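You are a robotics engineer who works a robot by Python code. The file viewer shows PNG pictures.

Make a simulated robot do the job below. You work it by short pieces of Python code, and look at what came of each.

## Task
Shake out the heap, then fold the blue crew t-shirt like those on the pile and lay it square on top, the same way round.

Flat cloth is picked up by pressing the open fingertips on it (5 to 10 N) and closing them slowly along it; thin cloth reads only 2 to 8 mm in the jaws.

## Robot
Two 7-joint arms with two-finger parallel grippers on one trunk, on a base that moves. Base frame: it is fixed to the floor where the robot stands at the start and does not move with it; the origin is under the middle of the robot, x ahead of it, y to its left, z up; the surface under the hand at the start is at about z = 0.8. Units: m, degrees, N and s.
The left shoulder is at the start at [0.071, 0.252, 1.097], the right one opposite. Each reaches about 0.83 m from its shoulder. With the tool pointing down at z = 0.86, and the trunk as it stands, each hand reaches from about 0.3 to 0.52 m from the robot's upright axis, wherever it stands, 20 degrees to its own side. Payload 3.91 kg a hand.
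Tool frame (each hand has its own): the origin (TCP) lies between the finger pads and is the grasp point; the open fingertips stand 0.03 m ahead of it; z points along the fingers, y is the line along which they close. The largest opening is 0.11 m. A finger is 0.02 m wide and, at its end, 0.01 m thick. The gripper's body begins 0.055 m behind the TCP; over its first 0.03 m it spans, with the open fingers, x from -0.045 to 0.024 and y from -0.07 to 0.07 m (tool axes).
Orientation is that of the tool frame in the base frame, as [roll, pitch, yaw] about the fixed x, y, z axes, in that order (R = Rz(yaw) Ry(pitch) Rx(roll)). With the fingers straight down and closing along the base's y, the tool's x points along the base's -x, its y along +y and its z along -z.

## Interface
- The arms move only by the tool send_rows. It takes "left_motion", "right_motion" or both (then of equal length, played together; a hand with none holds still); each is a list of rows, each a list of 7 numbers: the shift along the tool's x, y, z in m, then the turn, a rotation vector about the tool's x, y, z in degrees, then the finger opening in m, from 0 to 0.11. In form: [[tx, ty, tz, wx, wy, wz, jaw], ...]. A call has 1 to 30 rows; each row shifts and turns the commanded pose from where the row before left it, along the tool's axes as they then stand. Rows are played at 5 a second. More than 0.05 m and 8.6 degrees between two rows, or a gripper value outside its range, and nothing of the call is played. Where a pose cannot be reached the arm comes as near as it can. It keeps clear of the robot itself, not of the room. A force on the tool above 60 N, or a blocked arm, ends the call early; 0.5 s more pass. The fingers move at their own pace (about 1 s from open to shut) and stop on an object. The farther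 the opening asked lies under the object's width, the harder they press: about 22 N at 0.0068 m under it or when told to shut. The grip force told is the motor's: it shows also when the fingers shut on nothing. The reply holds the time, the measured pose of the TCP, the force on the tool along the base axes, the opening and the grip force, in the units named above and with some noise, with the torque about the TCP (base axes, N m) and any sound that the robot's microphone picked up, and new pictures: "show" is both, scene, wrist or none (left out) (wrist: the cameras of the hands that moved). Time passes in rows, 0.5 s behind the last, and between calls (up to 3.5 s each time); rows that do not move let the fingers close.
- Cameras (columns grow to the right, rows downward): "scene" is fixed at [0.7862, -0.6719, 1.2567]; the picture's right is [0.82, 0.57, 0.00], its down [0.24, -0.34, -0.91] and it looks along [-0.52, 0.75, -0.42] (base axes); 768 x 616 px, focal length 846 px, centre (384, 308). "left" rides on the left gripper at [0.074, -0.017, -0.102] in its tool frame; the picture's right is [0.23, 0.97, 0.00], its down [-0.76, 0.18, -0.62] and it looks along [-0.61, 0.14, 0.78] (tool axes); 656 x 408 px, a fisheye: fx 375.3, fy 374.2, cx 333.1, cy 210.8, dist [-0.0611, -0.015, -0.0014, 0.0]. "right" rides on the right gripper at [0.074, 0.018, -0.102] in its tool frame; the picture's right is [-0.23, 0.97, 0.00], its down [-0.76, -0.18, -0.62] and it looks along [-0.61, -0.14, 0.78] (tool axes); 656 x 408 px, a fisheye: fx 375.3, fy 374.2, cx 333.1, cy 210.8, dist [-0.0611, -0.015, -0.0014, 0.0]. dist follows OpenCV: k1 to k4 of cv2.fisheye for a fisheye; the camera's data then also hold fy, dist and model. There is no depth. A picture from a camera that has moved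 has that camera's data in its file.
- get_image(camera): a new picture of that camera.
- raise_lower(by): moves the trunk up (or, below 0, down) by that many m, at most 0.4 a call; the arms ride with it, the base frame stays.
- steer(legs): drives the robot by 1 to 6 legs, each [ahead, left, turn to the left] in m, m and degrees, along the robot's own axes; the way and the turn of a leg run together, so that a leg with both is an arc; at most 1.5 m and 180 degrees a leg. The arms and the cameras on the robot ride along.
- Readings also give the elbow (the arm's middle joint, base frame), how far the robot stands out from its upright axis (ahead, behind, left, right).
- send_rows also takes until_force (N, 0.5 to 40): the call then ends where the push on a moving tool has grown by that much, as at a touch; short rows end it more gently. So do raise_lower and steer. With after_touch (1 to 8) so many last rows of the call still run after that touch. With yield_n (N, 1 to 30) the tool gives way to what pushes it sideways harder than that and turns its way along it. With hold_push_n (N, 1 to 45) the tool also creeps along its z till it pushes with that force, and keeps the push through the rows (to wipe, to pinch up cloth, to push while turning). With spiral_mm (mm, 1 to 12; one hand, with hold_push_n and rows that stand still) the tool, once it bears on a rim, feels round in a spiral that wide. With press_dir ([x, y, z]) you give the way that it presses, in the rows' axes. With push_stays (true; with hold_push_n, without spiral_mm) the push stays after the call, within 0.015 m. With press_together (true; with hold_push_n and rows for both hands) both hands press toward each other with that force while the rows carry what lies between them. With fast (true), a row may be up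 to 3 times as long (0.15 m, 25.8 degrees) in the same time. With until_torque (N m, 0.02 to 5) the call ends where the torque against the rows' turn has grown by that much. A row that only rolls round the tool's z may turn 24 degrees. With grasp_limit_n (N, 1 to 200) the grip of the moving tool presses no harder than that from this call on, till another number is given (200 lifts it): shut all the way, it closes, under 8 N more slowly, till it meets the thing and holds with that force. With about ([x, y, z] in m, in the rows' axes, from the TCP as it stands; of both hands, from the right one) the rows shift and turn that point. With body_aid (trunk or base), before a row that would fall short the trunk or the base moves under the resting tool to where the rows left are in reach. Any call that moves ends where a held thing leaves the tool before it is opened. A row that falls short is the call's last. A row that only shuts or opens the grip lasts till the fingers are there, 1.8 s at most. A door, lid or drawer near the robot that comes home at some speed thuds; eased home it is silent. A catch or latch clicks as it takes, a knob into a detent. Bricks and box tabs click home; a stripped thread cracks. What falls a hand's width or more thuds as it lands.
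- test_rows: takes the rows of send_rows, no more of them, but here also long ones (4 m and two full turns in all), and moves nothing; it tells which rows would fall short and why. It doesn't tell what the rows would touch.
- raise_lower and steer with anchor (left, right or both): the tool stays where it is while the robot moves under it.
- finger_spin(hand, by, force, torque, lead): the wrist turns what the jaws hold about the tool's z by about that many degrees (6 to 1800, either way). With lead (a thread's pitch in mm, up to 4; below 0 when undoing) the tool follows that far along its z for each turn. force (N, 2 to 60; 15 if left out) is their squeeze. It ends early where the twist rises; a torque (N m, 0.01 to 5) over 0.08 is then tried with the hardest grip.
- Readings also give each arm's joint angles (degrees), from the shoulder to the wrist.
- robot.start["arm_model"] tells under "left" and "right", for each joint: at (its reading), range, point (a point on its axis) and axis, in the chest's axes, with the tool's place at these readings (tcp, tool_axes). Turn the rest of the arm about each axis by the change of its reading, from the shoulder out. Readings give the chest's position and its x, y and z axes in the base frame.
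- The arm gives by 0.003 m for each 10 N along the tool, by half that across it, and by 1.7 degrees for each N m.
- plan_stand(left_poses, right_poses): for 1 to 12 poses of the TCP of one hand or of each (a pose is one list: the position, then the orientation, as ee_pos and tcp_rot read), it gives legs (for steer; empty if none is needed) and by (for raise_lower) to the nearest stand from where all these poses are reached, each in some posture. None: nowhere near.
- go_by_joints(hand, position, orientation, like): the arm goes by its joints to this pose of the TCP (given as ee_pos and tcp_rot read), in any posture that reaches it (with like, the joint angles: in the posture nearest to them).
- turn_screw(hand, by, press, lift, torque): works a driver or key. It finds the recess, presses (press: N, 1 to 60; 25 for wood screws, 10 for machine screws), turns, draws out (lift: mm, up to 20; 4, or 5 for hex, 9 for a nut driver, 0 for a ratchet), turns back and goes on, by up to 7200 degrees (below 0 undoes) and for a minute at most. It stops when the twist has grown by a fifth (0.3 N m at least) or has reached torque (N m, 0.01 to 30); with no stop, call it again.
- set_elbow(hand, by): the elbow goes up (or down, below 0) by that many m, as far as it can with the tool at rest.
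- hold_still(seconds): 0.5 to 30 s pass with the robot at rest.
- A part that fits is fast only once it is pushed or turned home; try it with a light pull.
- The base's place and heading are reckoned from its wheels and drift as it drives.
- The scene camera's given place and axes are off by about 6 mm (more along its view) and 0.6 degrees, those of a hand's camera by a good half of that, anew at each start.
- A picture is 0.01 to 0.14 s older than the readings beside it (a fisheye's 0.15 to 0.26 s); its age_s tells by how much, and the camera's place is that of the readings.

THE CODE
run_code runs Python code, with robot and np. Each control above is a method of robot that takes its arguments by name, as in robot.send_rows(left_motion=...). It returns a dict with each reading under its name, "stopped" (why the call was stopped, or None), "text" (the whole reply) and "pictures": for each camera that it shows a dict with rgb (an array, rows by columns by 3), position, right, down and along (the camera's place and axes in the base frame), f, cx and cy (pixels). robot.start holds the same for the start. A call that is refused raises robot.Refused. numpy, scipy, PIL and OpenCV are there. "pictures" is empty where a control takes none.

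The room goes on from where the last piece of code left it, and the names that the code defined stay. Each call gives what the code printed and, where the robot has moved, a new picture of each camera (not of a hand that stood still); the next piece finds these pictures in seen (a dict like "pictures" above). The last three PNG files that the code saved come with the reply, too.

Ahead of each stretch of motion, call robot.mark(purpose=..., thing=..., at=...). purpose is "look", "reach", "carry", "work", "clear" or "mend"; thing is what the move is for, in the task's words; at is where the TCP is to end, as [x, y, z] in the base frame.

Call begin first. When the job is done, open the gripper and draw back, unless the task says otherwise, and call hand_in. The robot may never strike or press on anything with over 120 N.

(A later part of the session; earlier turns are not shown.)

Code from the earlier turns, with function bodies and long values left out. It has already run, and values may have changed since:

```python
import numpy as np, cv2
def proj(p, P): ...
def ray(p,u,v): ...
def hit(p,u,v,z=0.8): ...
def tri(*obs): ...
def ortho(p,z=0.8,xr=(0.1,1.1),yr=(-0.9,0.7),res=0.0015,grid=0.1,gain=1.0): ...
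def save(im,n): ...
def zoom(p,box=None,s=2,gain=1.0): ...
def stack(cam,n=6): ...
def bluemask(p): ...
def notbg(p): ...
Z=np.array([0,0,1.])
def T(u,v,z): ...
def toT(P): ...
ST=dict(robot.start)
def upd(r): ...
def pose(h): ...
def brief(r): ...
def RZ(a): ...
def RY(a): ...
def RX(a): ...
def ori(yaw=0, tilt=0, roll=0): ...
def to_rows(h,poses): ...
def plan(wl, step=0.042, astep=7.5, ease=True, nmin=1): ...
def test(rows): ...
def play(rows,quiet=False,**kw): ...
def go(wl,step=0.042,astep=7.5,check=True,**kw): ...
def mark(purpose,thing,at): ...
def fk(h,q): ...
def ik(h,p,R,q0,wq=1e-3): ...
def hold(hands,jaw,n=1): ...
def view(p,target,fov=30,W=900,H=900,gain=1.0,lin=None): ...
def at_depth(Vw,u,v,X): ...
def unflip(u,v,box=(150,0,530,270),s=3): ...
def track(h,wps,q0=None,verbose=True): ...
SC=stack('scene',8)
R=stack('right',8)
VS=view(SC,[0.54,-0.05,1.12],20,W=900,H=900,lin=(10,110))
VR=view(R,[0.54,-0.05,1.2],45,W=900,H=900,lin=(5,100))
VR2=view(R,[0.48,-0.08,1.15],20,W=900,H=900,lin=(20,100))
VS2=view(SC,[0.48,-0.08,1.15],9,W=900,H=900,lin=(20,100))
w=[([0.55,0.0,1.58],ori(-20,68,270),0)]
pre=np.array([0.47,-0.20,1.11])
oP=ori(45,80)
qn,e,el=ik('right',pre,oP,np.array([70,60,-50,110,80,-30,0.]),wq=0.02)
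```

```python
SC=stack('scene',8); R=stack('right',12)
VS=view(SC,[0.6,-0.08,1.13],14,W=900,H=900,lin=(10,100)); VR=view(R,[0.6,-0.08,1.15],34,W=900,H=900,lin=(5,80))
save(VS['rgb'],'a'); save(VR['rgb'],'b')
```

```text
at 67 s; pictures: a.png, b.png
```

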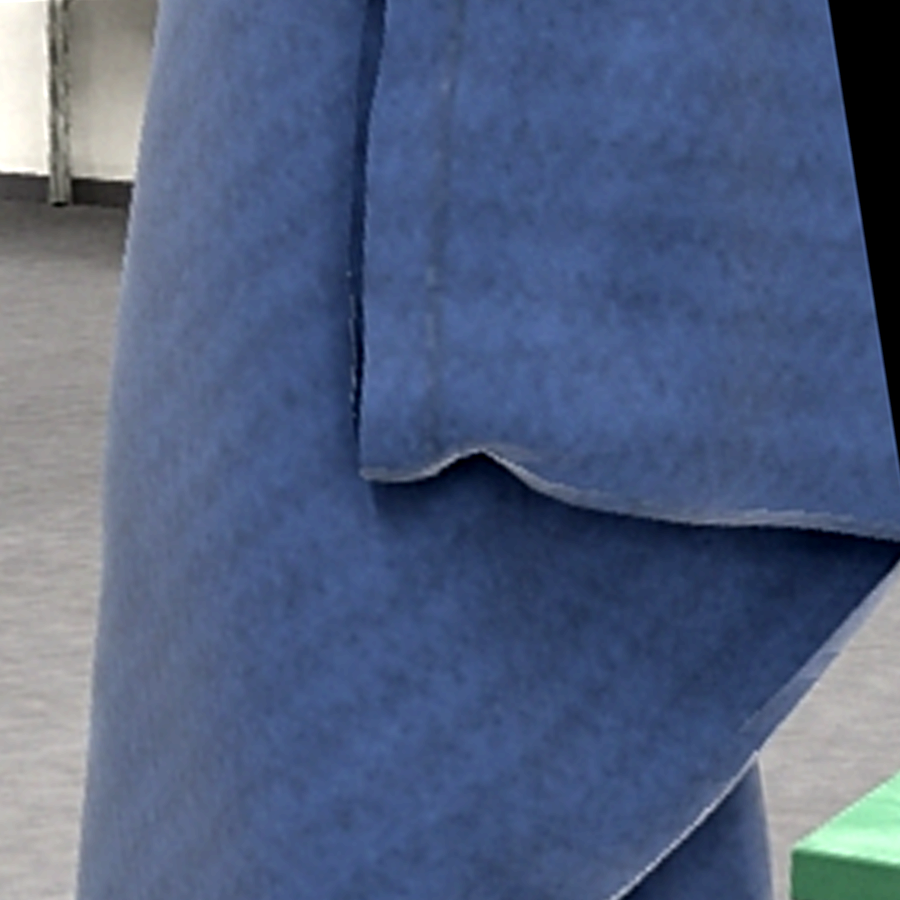

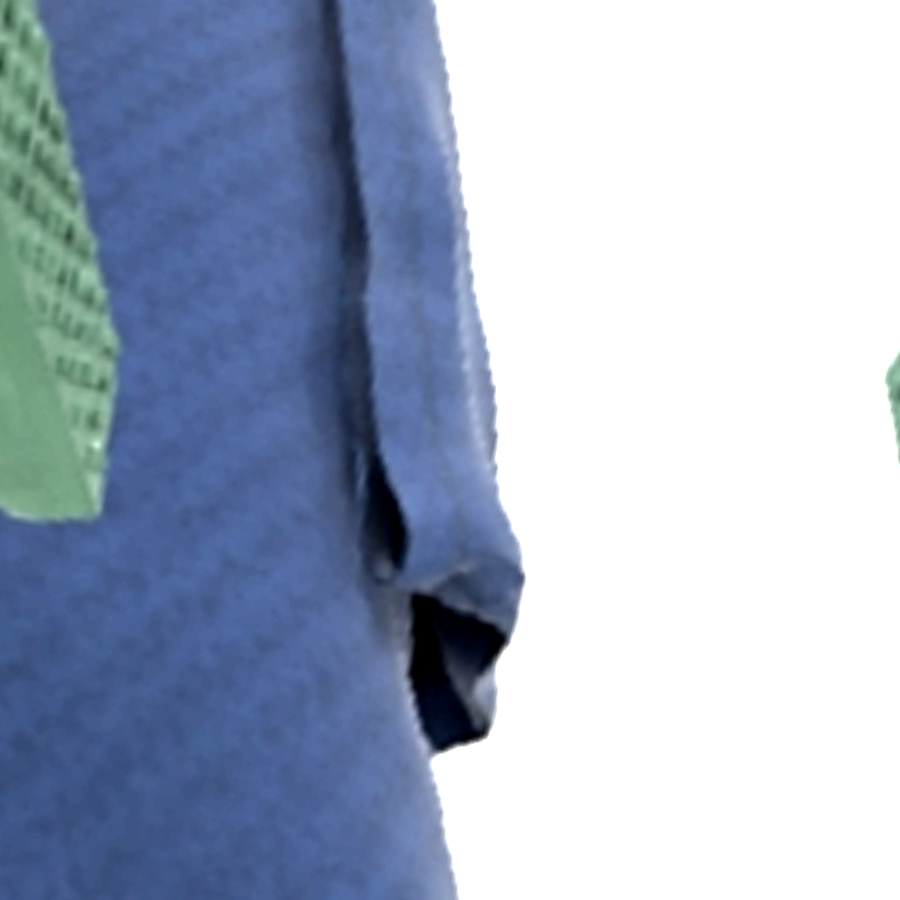

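```python
Cc,e=tri((VS,363,472),(VR,393,578)); print('corner',Cc,e)
print('notch',tri((VS,480,450),(VR,470,568)))
# seam points: follow the scene rays into the right view
im=VR['rgb'].copy()
for (u,v),c in zip([(363,472),(430,476),(480,452),(560,497),(650,520),(780,525),(890,538)],[(255,0,0),(0,255,0),(255,255,0),(255,0,255),(0,255,255),(255,128,0),(128,255,128)]):
    d=ray(VS,u,v); pts=proj(VR,VS['position']+np.linspace(0.59,0.67,9)[:,None]*d)
    for q in pts: cv2.circle(im,tuple(q.astype(int)),2,c,-1)
save(cv2.resize(im[450:800,300:620],None,fx=3,fy=3,interpolation=cv2.INTER_CUBIC),'a')
print(np.linalg.norm(Cc-VS['position']),R['position'])
```

```text
corner [ 0.5842 -0.078   1.1226] [0.0022, 0.0022]
notch (array([ 0.606 , -0.0795,  1.1282]), [0.0021, 0.0021])
0.641489052381001 [ 0.3787 -0.2664  1.0554]
at 67 s; pictures: a.png
```

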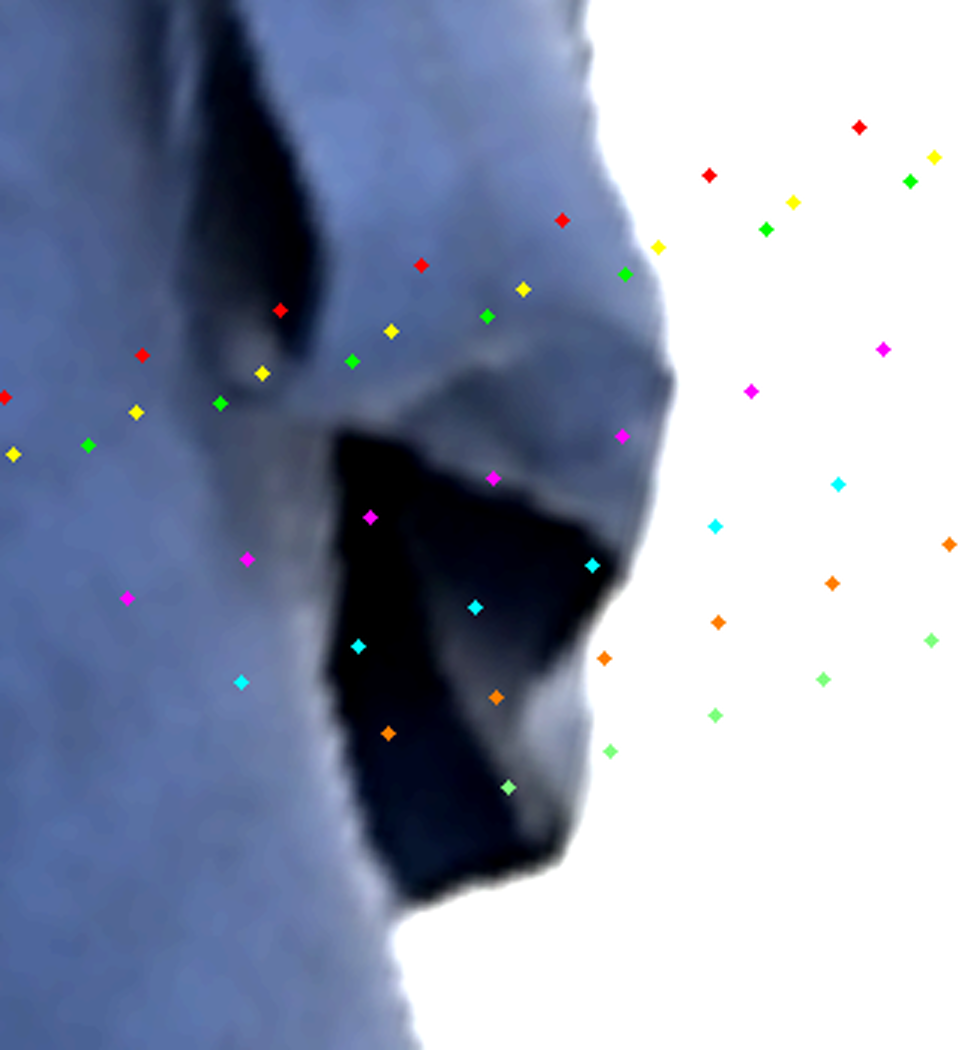

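```python
d=ray(VR,412,640); ds=np.array([d[0],d[1],0]); ds/=np.linalg.norm(ds); ns=np.array([ds[1],-ds[0],0])
print(np.degrees(np.arctan2(ds[1],ds[0])), (Cc-R['position'])@ns)
Csil=Cc-ns*((Cc-R['position'])@ns)
oG=ori(40,125); zt=oG.apply([0,0,1]); yt=oG.apply([0,1,0])
def tcp_for(al,lat,dz,w): return Csil+ds*al+ns*lat+Z*dz-yt*w/2-zt*0.03
P1=tcp_for(0.040,0.005,-0.030,0.06); print(P1)
track('right',[(P1,oG)])
r=go({'right':[(tcp_for(-0.03,0.03,-0.045,0.06),ori(42,108),0.06),(tcp_for(0.025,0.016,-0.036,0.06),oG,0.06),(P1,oG,0.06)]},step=0.03)
SC=stack('scene',4); R=stack('right',6)
save(view(SC,[0.6,-0.08,1.11],14,W=900,H=800,lin=(10,100))['rgb'],'a'); save(zoom(R,(200,0,560,260),3,1.8)[::-1,::-1].copy(),'b')
```

```text
41.600199135668674 -0.004455760423285052
[ 0.6208 -0.0973  1.0754]
right [ 0.62 -0.1   1.08] [ 52.  20. -39.  83.  22.  27.  15.] 0.0 elbow [ 0.23 -0.35  0.95]
9 rows: every row is in reach
t 69.1 stopped: None
  left pos [ 0.55   -0.0003  1.5803] T [0.541 0.099 1.58 ] rot [-111.8, 0.3, -110.0] F [1.6, 0.8, -1.4] gap 0.0026 gf 21.6 q [159.7, 7.4, -85.0, 55.0, -92.0, 69.7, -53.4]
  right pos [ 0.6201 -0.0961  1.0753] T [0.627 0.017 1.075] rot [-0.1, 54.9, 40.2] F [0.1, 0.1, -0.2] gap 0.0598 gf 0.1 q [53.4, 22.1, -41.8, 83.3, 28.7, 28.6, 10.8]
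  base [0.0031, -0.0023, -0.2] chest [0.0245, 0.0001, 1.2084]
at 70 s; pictures: scene, right, a.png, b.png
```

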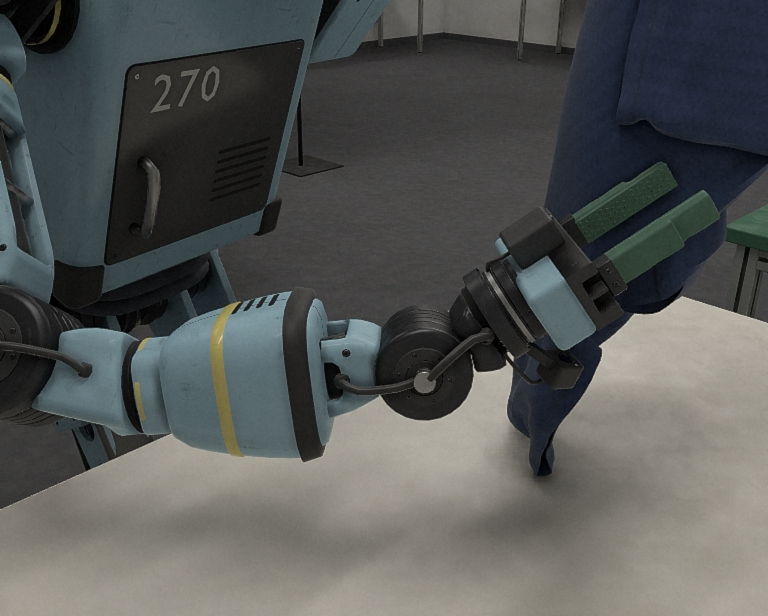

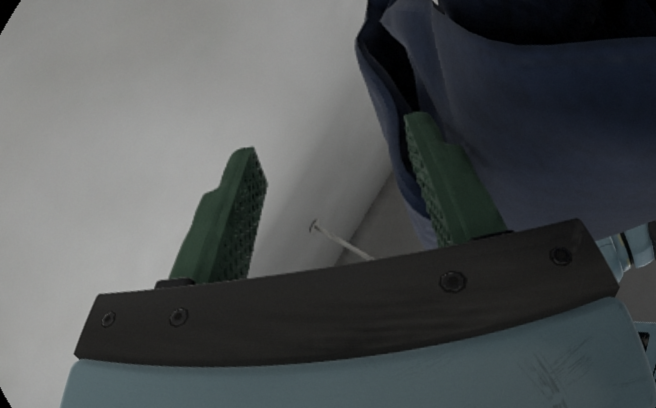

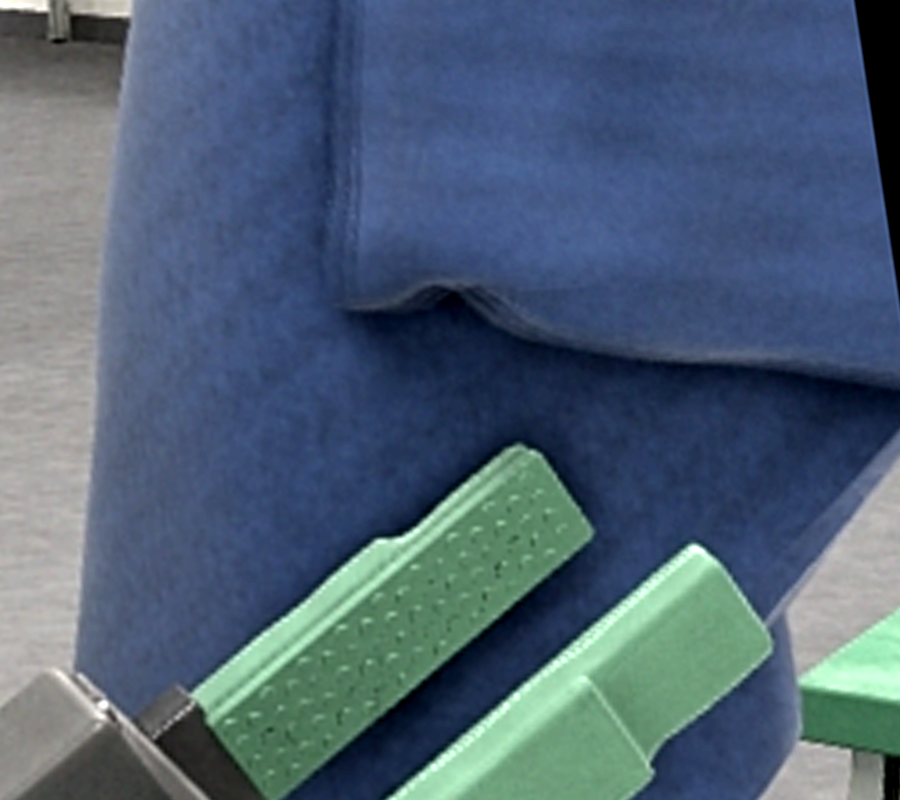

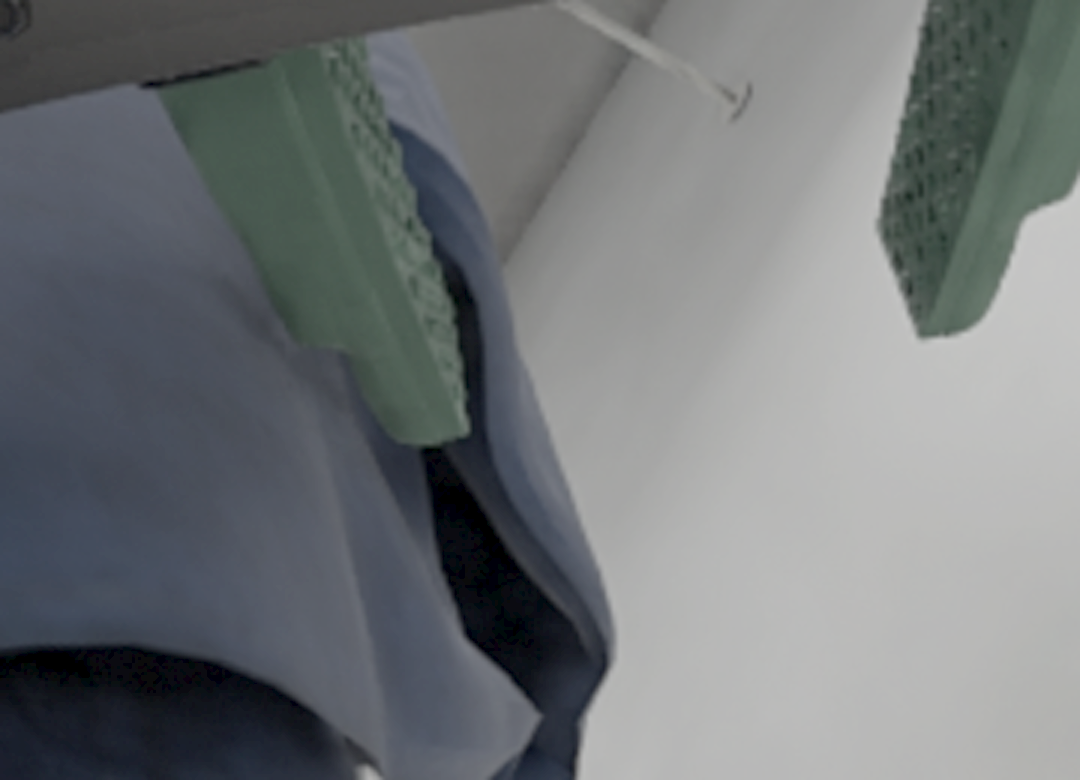

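```python
r=go({'right':[(tcp_for(0.052,0.0005,-0.018,0.06),oG,0.06),(tcp_for(0.052,0.0,0.004,0.06),oG,0.06),(tcp_for(0.042,0.001,0.019,0.06),oG,0.06),(tcp_for(0.030,0.003,0.027,0.06),oG,0.06)]},step=0.012)
SC=stack('scene',2); R=stack('right',4)
save(view(SC,[0.6,-0.08,1.11],14,W=900,H=800,lin=(10,100))['rgb'],'a'); save(zoom(R,(200,0,560,260),3,1.8)[::-1,::-1].copy(),'b')
```

```text
8 rows: every row is in reach
t 72.5 stopped: None
  left pos [ 0.5501 -0.0001  1.5803] T [0.541 0.099 1.58 ] rot [-111.8, 0.3, -110.0] F [1.6, 0.9, -1.2] gap 0.0026 gf 21.9 q [159.7, 7.4, -85.0, 55.0, -92.0, 69.7, -53.4]
  right pos [ 0.612  -0.1035  1.1322] T [0.621 0.009 1.132] rot [0.1, 55.0, 40.3] F [0.0, 0.3, -0.2] gap 0.0598 gf 0.2 q [53.9, 23.7, -37.5, 92.5, 30.6, 18.9, 10.3]
  base [0.0031, -0.0023, -0.2] chest [0.0245, -0.0, 1.2084]
at 74 s; pictures: scene, right, a.png, b.png
```

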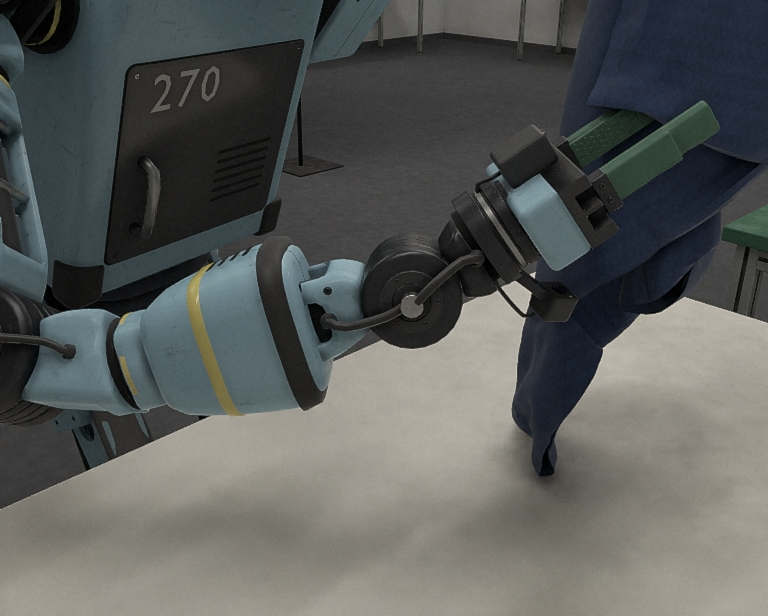

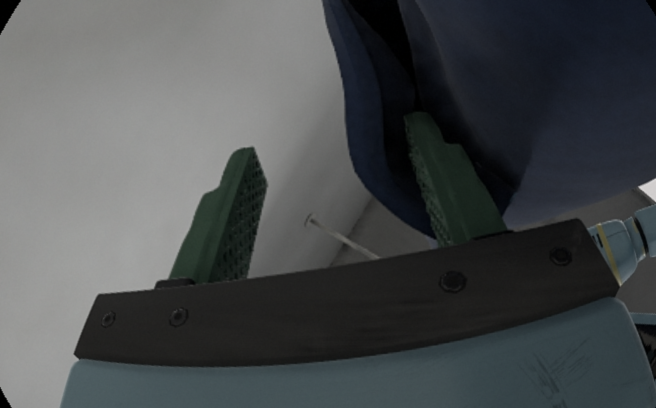

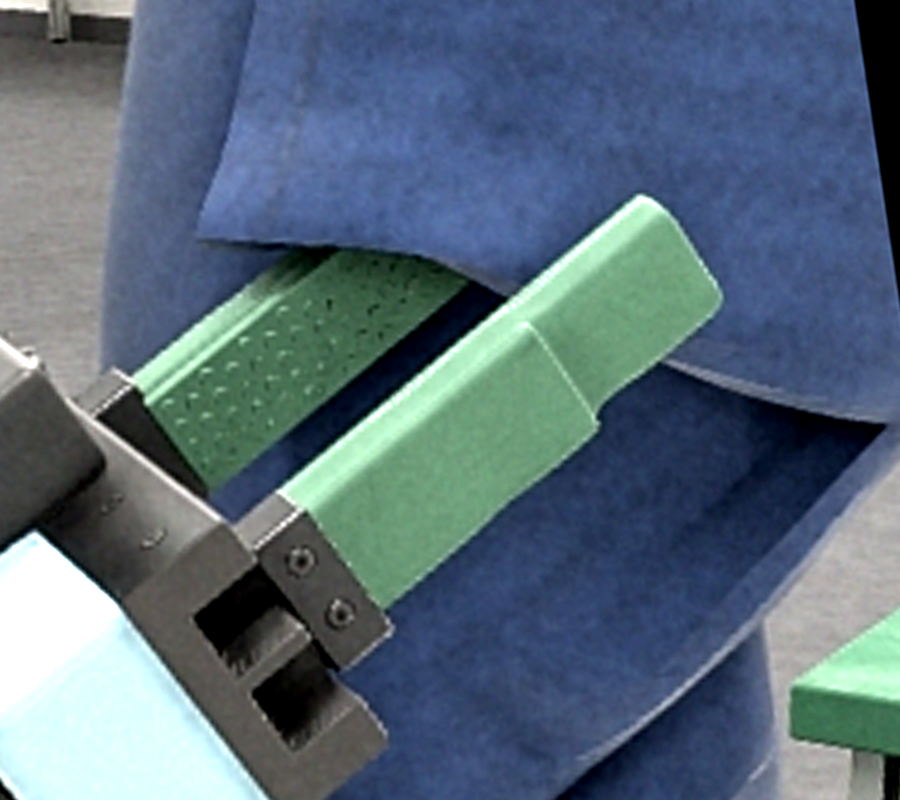

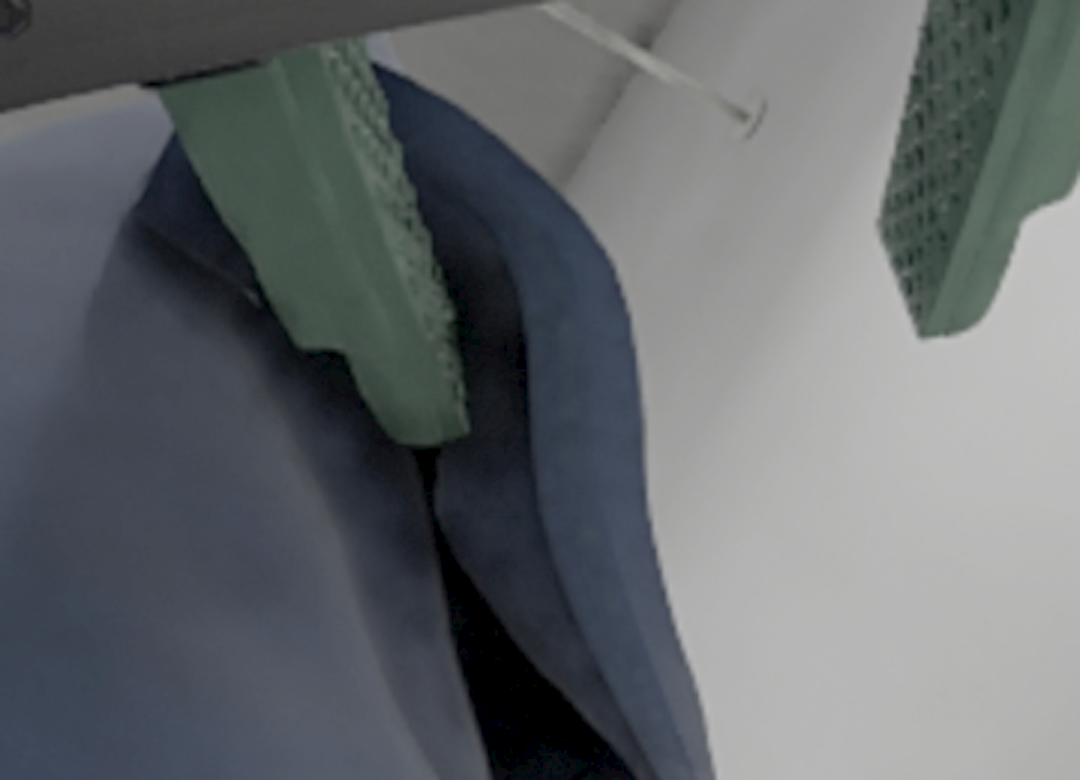

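```python
r=go({'right':[(tcp_for(0.018,0.008,0.029,0.05),oG,0.05),(tcp_for(0.008,0.014,0.031,0.035),oG,0.035)]},step=0.008,show='both')
save(view(r['pictures']['scene'],[0.6,-0.08,1.11],14,W=900,H=800,lin=(10,100))['rgb'],'a'); save(zoom(r['pictures']['right'],(200,0,560,260),3,1.8)[::-1,::-1].copy(),'b')
```

```text
5 rows: every row is in reach
t 75.4 stopped: None
  left pos [ 0.55   -0.0003  1.5803] T [0.541 0.099 1.58 ] rot [-111.8, 0.3, -110.0] F [1.6, 1.0, -1.4] gap 0.0026 gf 21.8 q [159.7, 7.4, -85.0, 55.0, -92.0, 69.6, -53.4]
  right pos [ 0.5945 -0.1155  1.1366] T [ 0.606 -0.006  1.137] rot [0.2, 55.0, 39.8] F [0.3, 0.3, 0.0] gap 0.0346 gf 0.1 q [50.6, 25.3, -34.8, 97.7, 31.1, 16.5, 9.3]
  base [0.0031, -0.0023, -0.2] chest [0.0244, -0.0, 1.2084]
at 76 s; pictures: scene, right, a.png, b.png
```

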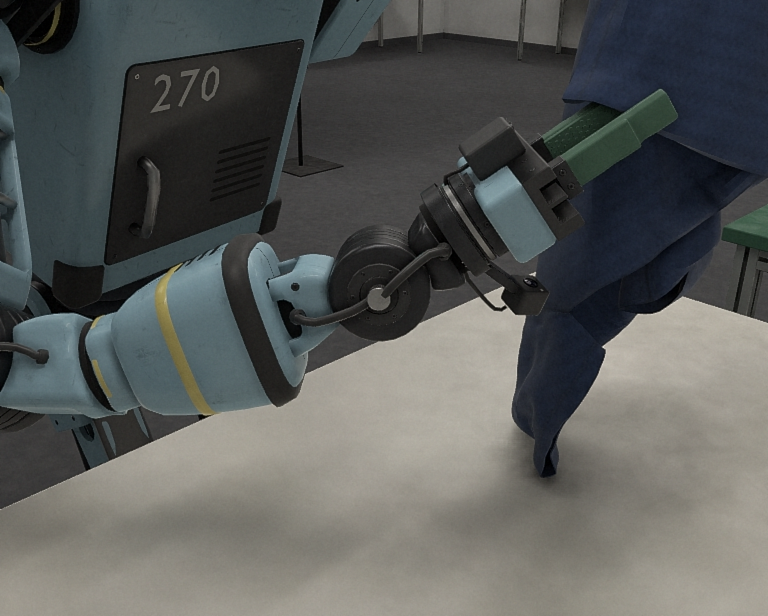

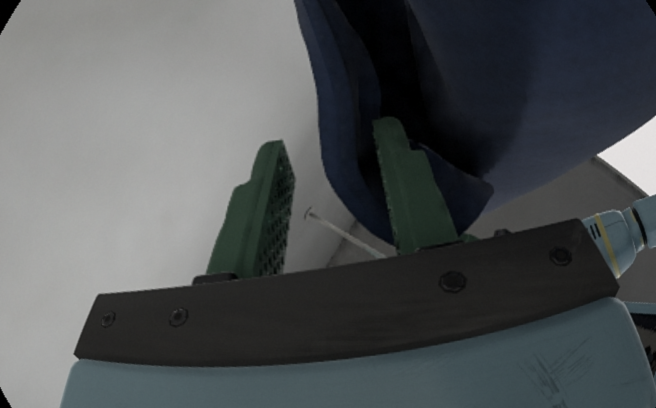

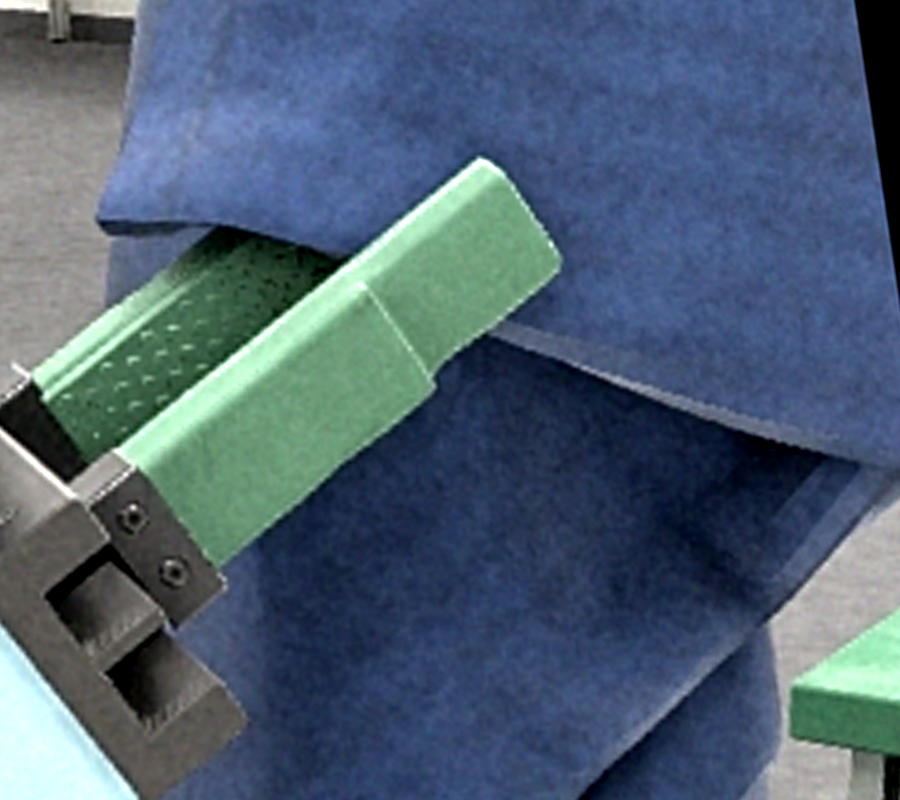

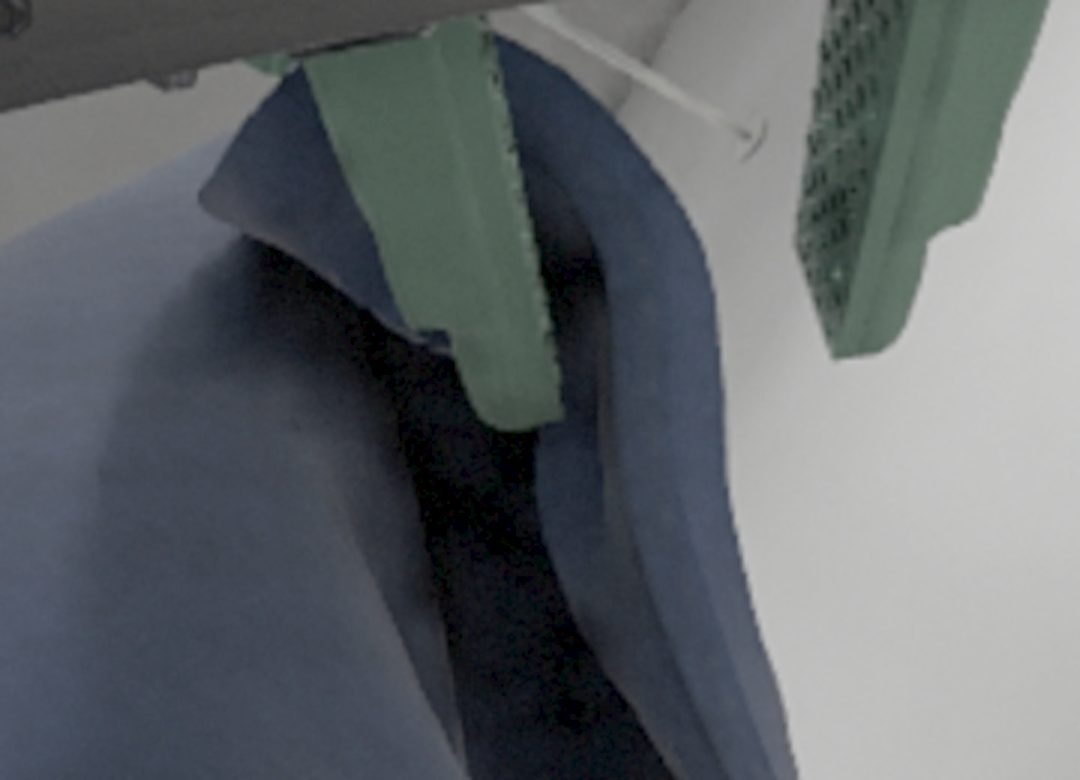

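```python
r=play({'right':[[0,0.003,0.003,0,0,0,0.018],[0,0.003,0.002,0,0,0,0.0],[0,0,0,0,0,0,0.0]]})
def tip(h): p,R=pose(h); return p+R.apply([0,0,0.03])
def byTip(P,O): return np.array(P,float)-O.apply([0,0,0.03])
print(tip('left'),tip('right'),np.linalg.norm(tip('left')-tip('right')))
oL=[ori(-25,68,270),ori(-35,70,270),ori(-45,72,270)]; oR=[ori(38,110,-25),ori(32,90,-60),ori(25,75,-90)]
tL=[[0.59,0.04,1.58],[0.61,0.10,1.585],[0.62,0.14,1.59]]; tR=[[0.58,-0.19,1.24],[0.52,-0.24,1.41],[0.46,-0.25,1.59]]
print([round(float(np.linalg.norm(np.subtract(a,b))),3) for a,b in zip(tL,tR)])
WL={'left':[(byTip(a,o),o,0) for a,o in zip(tL,oL)],'right':[(byTip(a,o),o,0) for a,o in zip(tR,oR)]}
for h in WL: track(h,[(a,b) for a,b,c in WL[h]])
test(plan(WL))
```

```text
t 76.9 stopped: None
  left pos [ 0.55   -0.0002  1.5803] T [0.541 0.099 1.58 ] rot [-111.8, 0.3, -110.0] F [1.8, 0.7, -1.4] gap 0.0026 gf 21.5 q [159.7, 7.4, -85.0, 55.0, -92.0, 69.7, -53.4]
  right pos [ 0.5944 -0.1081  1.1388] T [0.604 0.001 1.139] rot [0.1, 55.0, 39.8] F [0.2, 0.4, -0.4] gap 0.0026 gf 21.9 q [50.7, 24.1, -34.7, 97.8, 30.8, 15.6, 8.6]
  base [0.0031, -0.0023, -0.2] chest [0.0245, 0.0001, 1.2084]
[ 0.5762 -0.0097  1.5692] [ 0.6133 -0.0924  1.156 ] 0.4229867869966262
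[0.411, 0.393, 0.422]
left [0.56 0.05 1.59] [157.  13. -81.  53. -88.  69. -65.] 0.0 elbow [0.26 0.3  1.45]
left [0.59 0.12 1.6 ] [152.  19. -75.  49. -80.  68. -84.] 0.0 elbow [0.27 0.34 1.43]
left [0.6  0.16 1.6 ] [ 149.   19.  -67.   36.  -72.   72. -104.] 0.0 elbow [0.28 0.34 1.42]
right [ 0.56 -0.21  1.23] [ 55.  48. -26. 118.  31. -10.   7.] 0.0 elbow [ 0.2  -0.49  1.03]
right [ 0.49 -0.26  1.41] [103.  66. -39. 120.  71. -48. -29.] 0.0 elbow [ 0.2  -0.55  1.21]
right [ 0.43 -0.26  1.6 ] [145.  44. -46.  87.  83. -90. -65.] 0.0 elbow [ 0.24 -0.47  1.37]
16 rows: every row is in reach
at 78 s; pictures: scene, right
```

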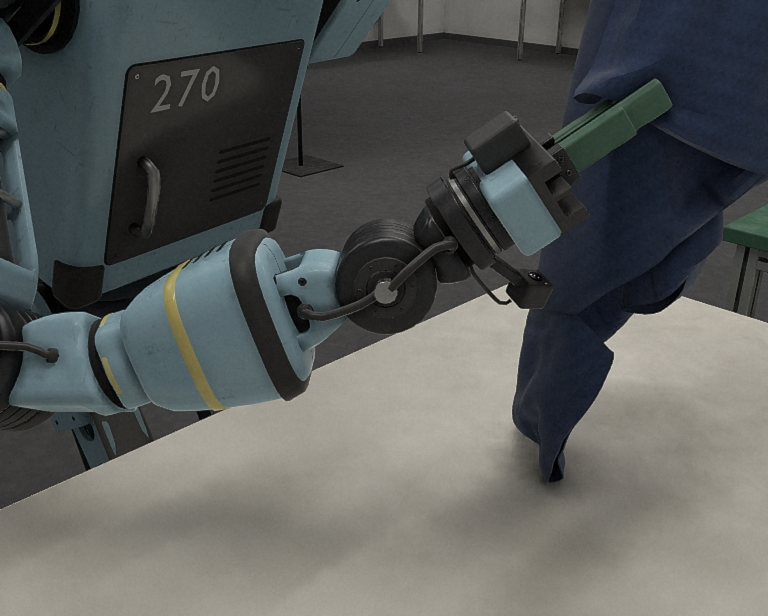

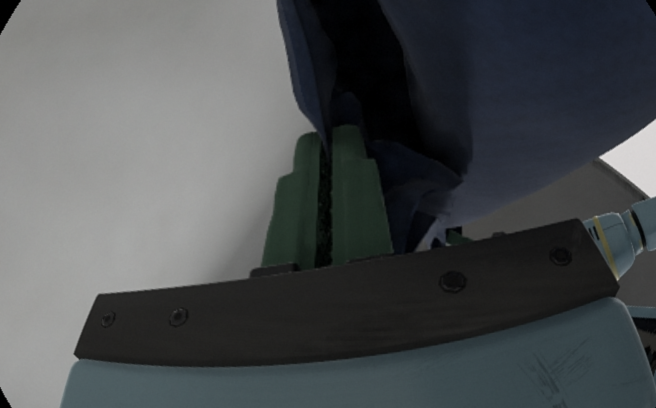

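```python
mark('work','t-shirt: spread it by its hem corners',WL['right'][-1][0])
r=go(WL,step=0.035,astep=6.5)
r=upd(robot.hold_still(seconds=1.0)); brief(r)
```

```text
19 rows: every row is in reach
t 81.8 stopped: None
  left pos [0.5995 0.1599 1.5993] T [0.561 0.265 1.599] rot [-108.1, -0.2, -135.0] F [1.7, -0.1, -0.2] gap 0.0026 gf 21.8 q [149.2, 19.4, -66.9, 36.3, -72.1, 72.1, -103.8]
  right pos [ 0.4331 -0.2606  1.5983] T [ 0.473 -0.178  1.598] rot [-104.9, -0.1, -65.0] F [0.3, 1.2, -1.2] gap 0.0026 gf 21.4 q [146.3, 44.7, -49.0, 87.1, 84.3, -88.2, -64.6]
  base [0.0031, -0.0023, -0.2] chest [0.0242, 0.0001, 1.2088]
t 82.9 stopped: None
  left pos [0.6    0.1598 1.599 ] T [0.561 0.265 1.599] rot [-108.1, -0.2, -134.9] F [1.7, -0.2, -0.1] gap 0.0026 gf 22.2 q [149.2, 19.4, -67.0, 36.4, -72.1, 72.1, -103.8]
  right pos [ 0.4335 -0.2608  1.598 ] T [ 0.473 -0.178  1.598] rot [-104.9, -0.1, -65.0] F [0.7, 1.1, -0.9] gap 0.0026 gf 22.4 q [146.2, 44.7, -49.0, 87.2, 84.3, -88.2, -64.5]
  base [0.0031, -0.0023, -0.2] chest [0.0244, 0.0001, 1.2088]
at 83 s; pictures: scene, right, left
```

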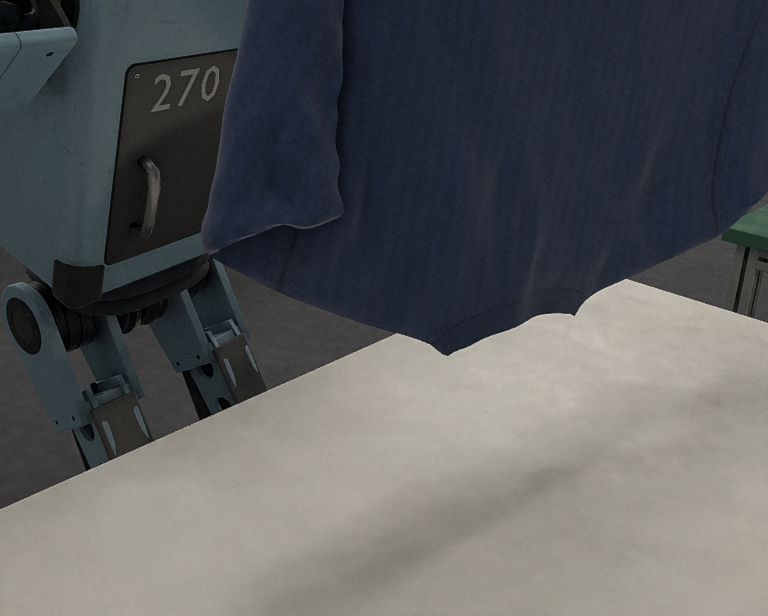

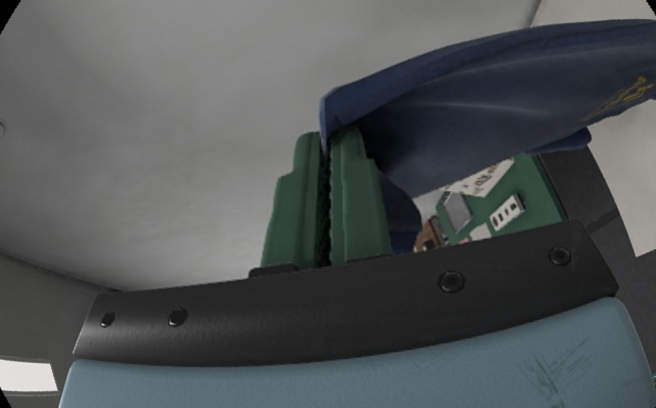

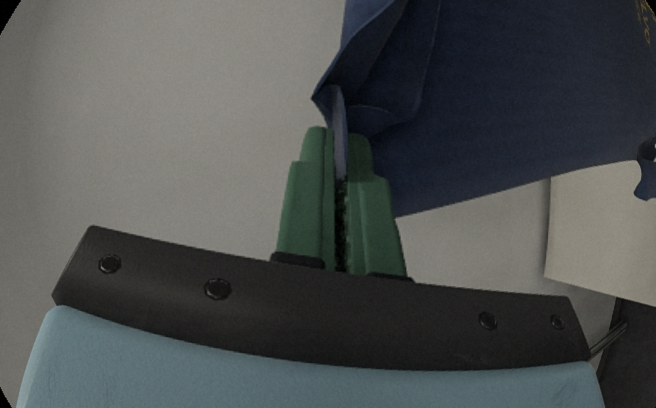

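```python
dz=[-0.10,0.02,-0.11,0.02,-0.11,0.0,0.0]
rows={}
for h in('left','right'):
    p,R=pose(h); rows[h]=to_rows(h,[(p+Z*d,R,0) for d in dz])
mark('work','t-shirt: shake it out',pose('right')[0])
if test(rows):
    r=play(rows,fast=True); r=upd(robot.hold_still(seconds=1.5)); brief(r)
def plane_view(p,O,e1,e2,r1,r2,res=0.001,gain=1.6,grid=0.05):
    a=np.arange(r1[0],r1[1],res); b=np.arange(r2[1],r2[0],-res); B,A=np.meshgrid(b,a,indexing='ij')
    uv=proj(p,O+A[...,None]*e1+B[...,None]*e2).astype(np.float32)
    im=cv2.remap(p['rgb'],uv[...,0],uv[...,1],cv2.INTER_CUBIC); im=np.ascontiguousarray((255*(im/255.)**(1/gain)).astype(np.uint8))
    if grid:
        ov=im.copy()
        for x in np.arange(np.ceil(r1[0]/grid)*grid,r1[1],grid):
            c=int(round((x-r1[0])/res)); cv2.line(ov,(c,0),(c,im.shape[0]),(255,255,0),1)
        for y in np.arange(np.ceil(r2[0]/grid)*grid,r2[1],grid):
            c=int(round((r2[1]-y)/res)); cv2.line(ov,(0,c),(im.shape[1],c),(255,255,0),1)
        im=cv2.addWeighted(im,0.8,ov,0.2,0)
        for x in np.arange(np.ceil(r1[0]/0.1)*0.1,r1[1],0.1): cv2.putText(im,f'{x:.1f}',(int(round((x-r1[0])/res))+2,12),0,0.45,(255,40,40),1)
        for y in np.arange(np.ceil(r2[0]/0.1)*0.1,r2[1],0.1): cv2.putText(im,f'{y:.1f}',(2,int(round((r2[1]-y)/res))-2),0,0.45,(255,40,40),1)
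    return im
e1=tip('left')-tip('right'); e1[2]=0; e1/=np.linalg.norm(e1); nf=np.cross(e1,Z); O=(tip('left')+tip('right'))/2+0.015*nf; O[2]=0
SC=stack('scene',1); save(plane_view(SC,O,e1,Z,(-0.45,0.45),(0.8,1.3)),'a')
```

```text
7 rows: every row is in reach
t 91.5 stopped: None
  left pos [0.6001 0.1599 1.5989] T [0.561 0.266 1.599] rot [-108.1, -0.1, -135.0] F [1.3, 0.1, 0.2] gap 0.0026 gf 21.3 q [148.9, 19.4, -66.6, 36.4, -72.4, 72.1, -103.8]
  right pos [ 0.4326 -0.2606  1.5986] T [ 0.473 -0.178  1.599] rot [-104.9, -0.1, -65.0] F [0.4, 1.3, -0.9] gap 0.0026 gf 21.5 q [145.7, 44.4, -48.1, 87.3, 83.8, -88.7, -64.5]
  base [0.0031, -0.0023, -0.2] chest [0.0241, 0.0001, 1.2093]
t 93.2 stopped: None
  left pos [0.6003 0.16   1.5987] T [0.562 0.266 1.599] rot [-108.1, -0.2, -134.9] F [1.5, 0.2, 0.0] gap 0.0026 gf 21.9 q [148.9, 19.4, -66.6, 36.4, -72.4, 72.1, -103.8]
  right pos [ 0.4328 -0.2607  1.5985] T [ 0.473 -0.178  1.598] rot [-104.9, -0.1, -65.0] F [0.3, 1.0, -1.0] gap 0.0026 gf 22.3 q [145.7, 44.5, -48.1, 87.3, 83.9, -88.7, -64.5]
  base [0.0031, -0.0023, -0.2] chest [0.0241, 0.0001, 1.2093]
at 93 s; pictures: scene, a.png
```

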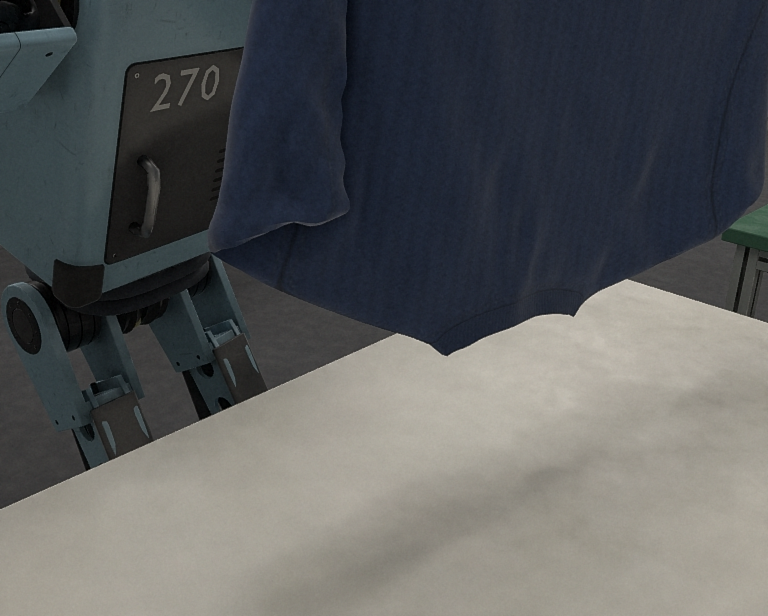

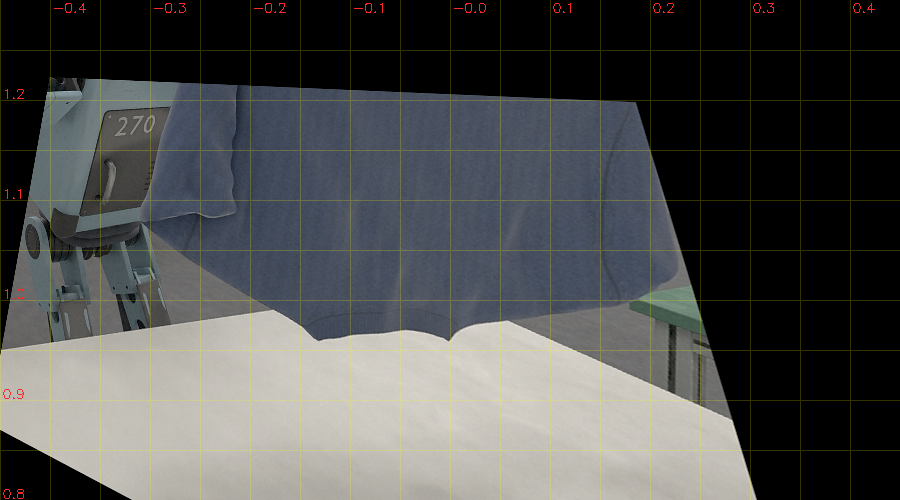

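```python
print(ST['stands out'])
def laypose(hd,un,dv,z,lt=70,lroll=180,lyaw=0,rt=50,ryaw=0,W=0.43,skew=0.0):
    uh=RZ(hd).apply([1,0,0]); vh=RZ(hd).apply([0,1,0])
    oL=ori(hd+lyaw,lt,lroll); oR=ori(hd+90+ryaw,rt,0)
    return (byTip(uh*(un+W)+vh*(dv+skew)+Z*z,oL),oL,0),(byTip(uh*un+vh*dv+Z*z,oR),oR,0)
for hd,un in((15,0.35),(20,0.35),(25,0.35)):
    print('heading',hd)
    W=[laypose(hd,un,-0.14,1.52,95,180,-35,75,-15),laypose(hd,un,0.03,1.25,80,160,-15,50,-5),laypose(hd,un,0.03,1.05,65,130,-5,30,0),laypose(hd,un,0.03,0.9,55,110,0,20,0)]
    WL={'left':[w[0] for w in W],'right':[w[1] for w in W]}
    for h in WL: track(h,[(a,b) for a,b,c in WL[h]])
    test(plan(WL))
```

```text
[0.63, 0.28, 0.41, 0.55]
heading 15
left [0.76 0.08 1.52] [ 135.    7.  -81.   36. -114.   26.   27.] 0.0 elbow [0.34 0.26 1.35]
left [0.72 0.23 1.26] [ 110.   40.  -76.   90. -157.   56.   85.] 0.0 elbow [0.32 0.44 1.21]
left [0.72 0.23 1.06] [  96.   34.  -81.   85. -162.   64.  125.] 0.0 elbow [0.33 0.41 1.14]
left [0.72 0.22 0.92] [  88.   26.  -84.   69. -162.   58.  150.] 0.0 elbow [0.33 0.37 1.09]
right [ 0.37 -0.07  1.53] [126.  30. -39.  89. 126. -73.  -6.] 0.0 elbow [ 0.32 -0.4   1.31]
right [0.33 0.1  1.27] [115.  17. -62. 109. 109. -66.  -3.] 0.0 elbow [ 0.37 -0.32  1.25]
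right [0.33 0.11 1.08] [108.  12. -82. 111.  95. -68.  -7.] 0.0 elbow [ 0.37 -0.29  1.2 ]
right [0.33 0.11 0.93] [ 99.   6. -97. 105.  80. -65.  -6.] 0.0 elbow [ 0.37 -0.26  1.14]
33 rows: left hand would fall short: row 3, 4, 5 (row 3: the arm is stretched; short by 0.036 m and 14.0 degrees; another posture of the arm reaches the last pose; with body_aid the robot looks for a place from which the rows are in reach)
heading 20
left [0.75 0.14 1.52] [ 132.   17.  -74.   49. -128.   33.   34.] 0.0 elbow [0.34 0.32 1.34]
left [0.69 0.29 1.26] [ 106.   47.  -71.   96. -157.   60.   83.] 0.0 elbow [0.29 0.48 1.2 ]
left [0.7  0.29 1.06] [  96.   42.  -81.   91. -162.   66.  128.] 0.0 elbow [0.3  0.45 1.15]
left [0.7  0.29 0.92] [  88.   34.  -86.   76. -162.   61.  154.] 0.0 elbow [0.31 0.42 1.1 ]
right [ 0.38 -0.04  1.53] [126.  25. -39.  84. 127. -73. -10.] 0.0 elbow [ 0.33 -0.37  1.31]
right [0.32 0.13 1.27] [115.  11. -63. 104. 110. -66.  -7.] 0.0 elbow [ 0.37 -0.29  1.25]
right [0.32 0.13 1.08] [108.   7. -83. 106.  97. -68. -11.] 0.0 elbow [ 0.38 -0.26  1.2 ]
right [0.32 0.14 0.93] [100.   1. -98. 100.  83. -64. -10.] 0.0 elbow [ 0.37 -0.23  1.15]
33 rows: every row is in reach
heading 25
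left [0.74 0.21 1.52] [ 130.   25.  -70.   58. -134.   39.   37.] 0.0 elbow [0.33 0.37 1.33]
left [0.67 0.35 1.26] [ 103.   55.  -67.  102. -157.   62.   83.] 0.0 elbow [0.26 0.51 1.19]
left [0.67 0.35 1.06] [  96.   50.  -82.   97. -162.   68.  130.] 0.0 elbow [0.27 0.49 1.15]
left [0.67 0.35 0.92] [  88.   43.  -87.   83. -162.   63.  158.] 0.0 elbow [0.29 0.46 1.11]
right [ 0.38 -0.01  1.53] [126.  19. -39.  80. 127. -74. -14.] 0.0 elbow [ 0.34 -0.34  1.32]
right [0.31 0.15 1.27] [115.   6. -63. 100. 111. -67. -11.] 0.0 elbow [ 0.37 -0.26  1.25]
right [0.31 0.16 1.08] [109.   1. -83. 102.  99. -68. -16.] 0.0 elbow [ 0.38 -0.23  1.2 ]
right [0.31 0.17 0.93] [101.  -4. -99.  96.  86. -64. -15.] 0.0 elbow [ 0.37 -0.2   1.15]
33 rows: every row is in reach
at 93 s; pictures: scene
```

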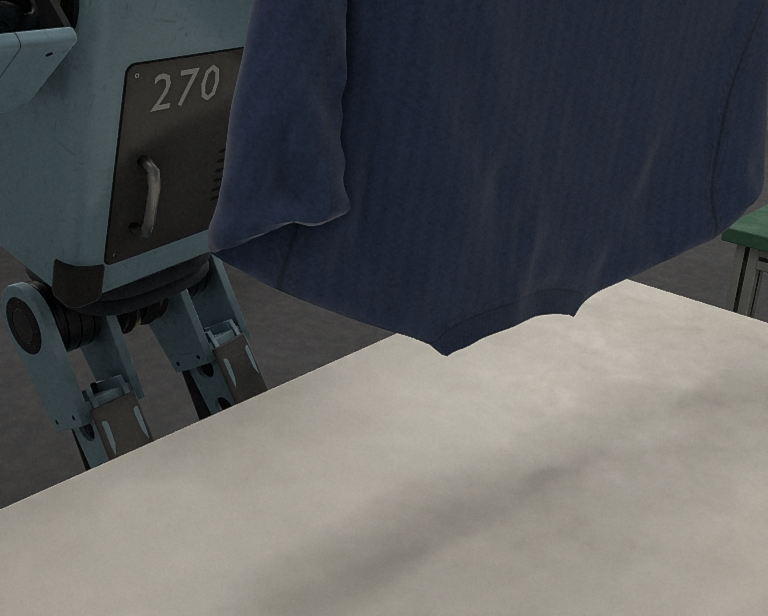

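```python
for hd,un,dv in((20,0.35,0.12),(20,0.35,0.2),(20,0.38,0.2),(15,0.35,0.2),(15,0.38,0.22)):
    print('heading',hd,un,dv)
    W=[laypose(hd,0.35,-0.12,1.50,95,180,-30,75,-15),laypose(hd,un,dv,1.2,85,150,-15,60,-5),laypose(hd,un,dv,1.05,70,130,-5,50,0),laypose(hd,un,dv,0.88,55,110,0,40,0)]
    WL={'left':[w[0] for w in W],'right':[w[1] for w in W]}
    test(plan(WL))
for h in WL: track(h,[(a,b) for a,b,c in WL[h]])
```

```text
heading 20 0.35 0.12
35 rows: left hand would fall short: row 13, 14, 15, 16, 17, 18 (row 13: joint 5 at its end (1 is at the shoulder); short by 0.037 m and 4.0 degrees; another posture of the arm reaches the last pose; with body_aid the robot looks for a place from which the rows are in reach)
heading 20 0.35 0.2
37 rows: left hand would fall short: row 16, 17, 18, 19 (row 16: joint 5 at its end (1 is at the shoulder); short by 0.067 m and 13.0 degrees; another posture of the arm reaches the last pose; with body_aid the robot looks for a place from which the rows are in reach)
right hand would fall short: row 10, 11, 12, 13, 14, 15, 16, 17, 18, 19 (row 10: the arm would meet the robot's body; short by 0.074 m and 3.0 degrees; another posture of the arm reaches the last pose; with body_aid the robot looks for a place from which the rows are in reach)
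heading 20 0.38 0.2
37 rows: right hand would fall short: row 10, 11, 12, 13, 14, 15 (row 10: the arm would meet the robot's body; short by 0.069 m and 3.0 degrees; another posture of the arm reaches the last pose; with body_aid the robot looks for a place from which the rows are in reach)
heading 15 0.35 0.2
37 rows: left hand would fall short: row 15, 16, 17 (row 15: joint 5 at its end (1 is at the shoulder); short by 0.004 m and 1.0 degrees; another posture of the arm reaches the last pose; with body_aid the robot looks for a place from which the rows are in reach)
heading 15 0.38 0.22
38 rows: every row is in reach
left [0.76 0.09 1.5 ] [ 129.   12.  -70.   49. -138.   35.   40.] 0.0 elbow [0.35 0.29 1.33]
left [0.7  0.42 1.2 ] [  88.   60.  -57.   90. -156.   32.   83.] 0.0 elbow [0.22 0.53 1.15]
left [0.7  0.42 1.06] [  79.   54.  -58.   88. -162.   45.  109.] 0.0003 elbow [0.24 0.51 1.11]
left [0.7  0.42 0.9 ] [  82.   46.  -79.   70. -158.   41.  140.] 0.0 elbow [0.27 0.47 1.09]
right [ 0.37 -0.05  1.51] [124.  30. -40.  94. 124. -69.  -4.] 0.0 elbow [ 0.32 -0.4   1.3 ]
right [0.31 0.29 1.21] [112.  -9. -75.  91.  93. -45.   0.] 0.0 elbow [ 0.37 -0.17  1.23]
right [0.32 0.29 1.07] [103. -11. -86.  87.  92. -45. -11.] 0.0 elbow [ 0.36 -0.16  1.17]
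right [0.32 0.29 0.9 ] [  92.  -17. -100.   75.   86.  -42.  -17.] 0.0 elbow [ 0.34 -0.13  1.11]
at 93 s; pictures: scene
```

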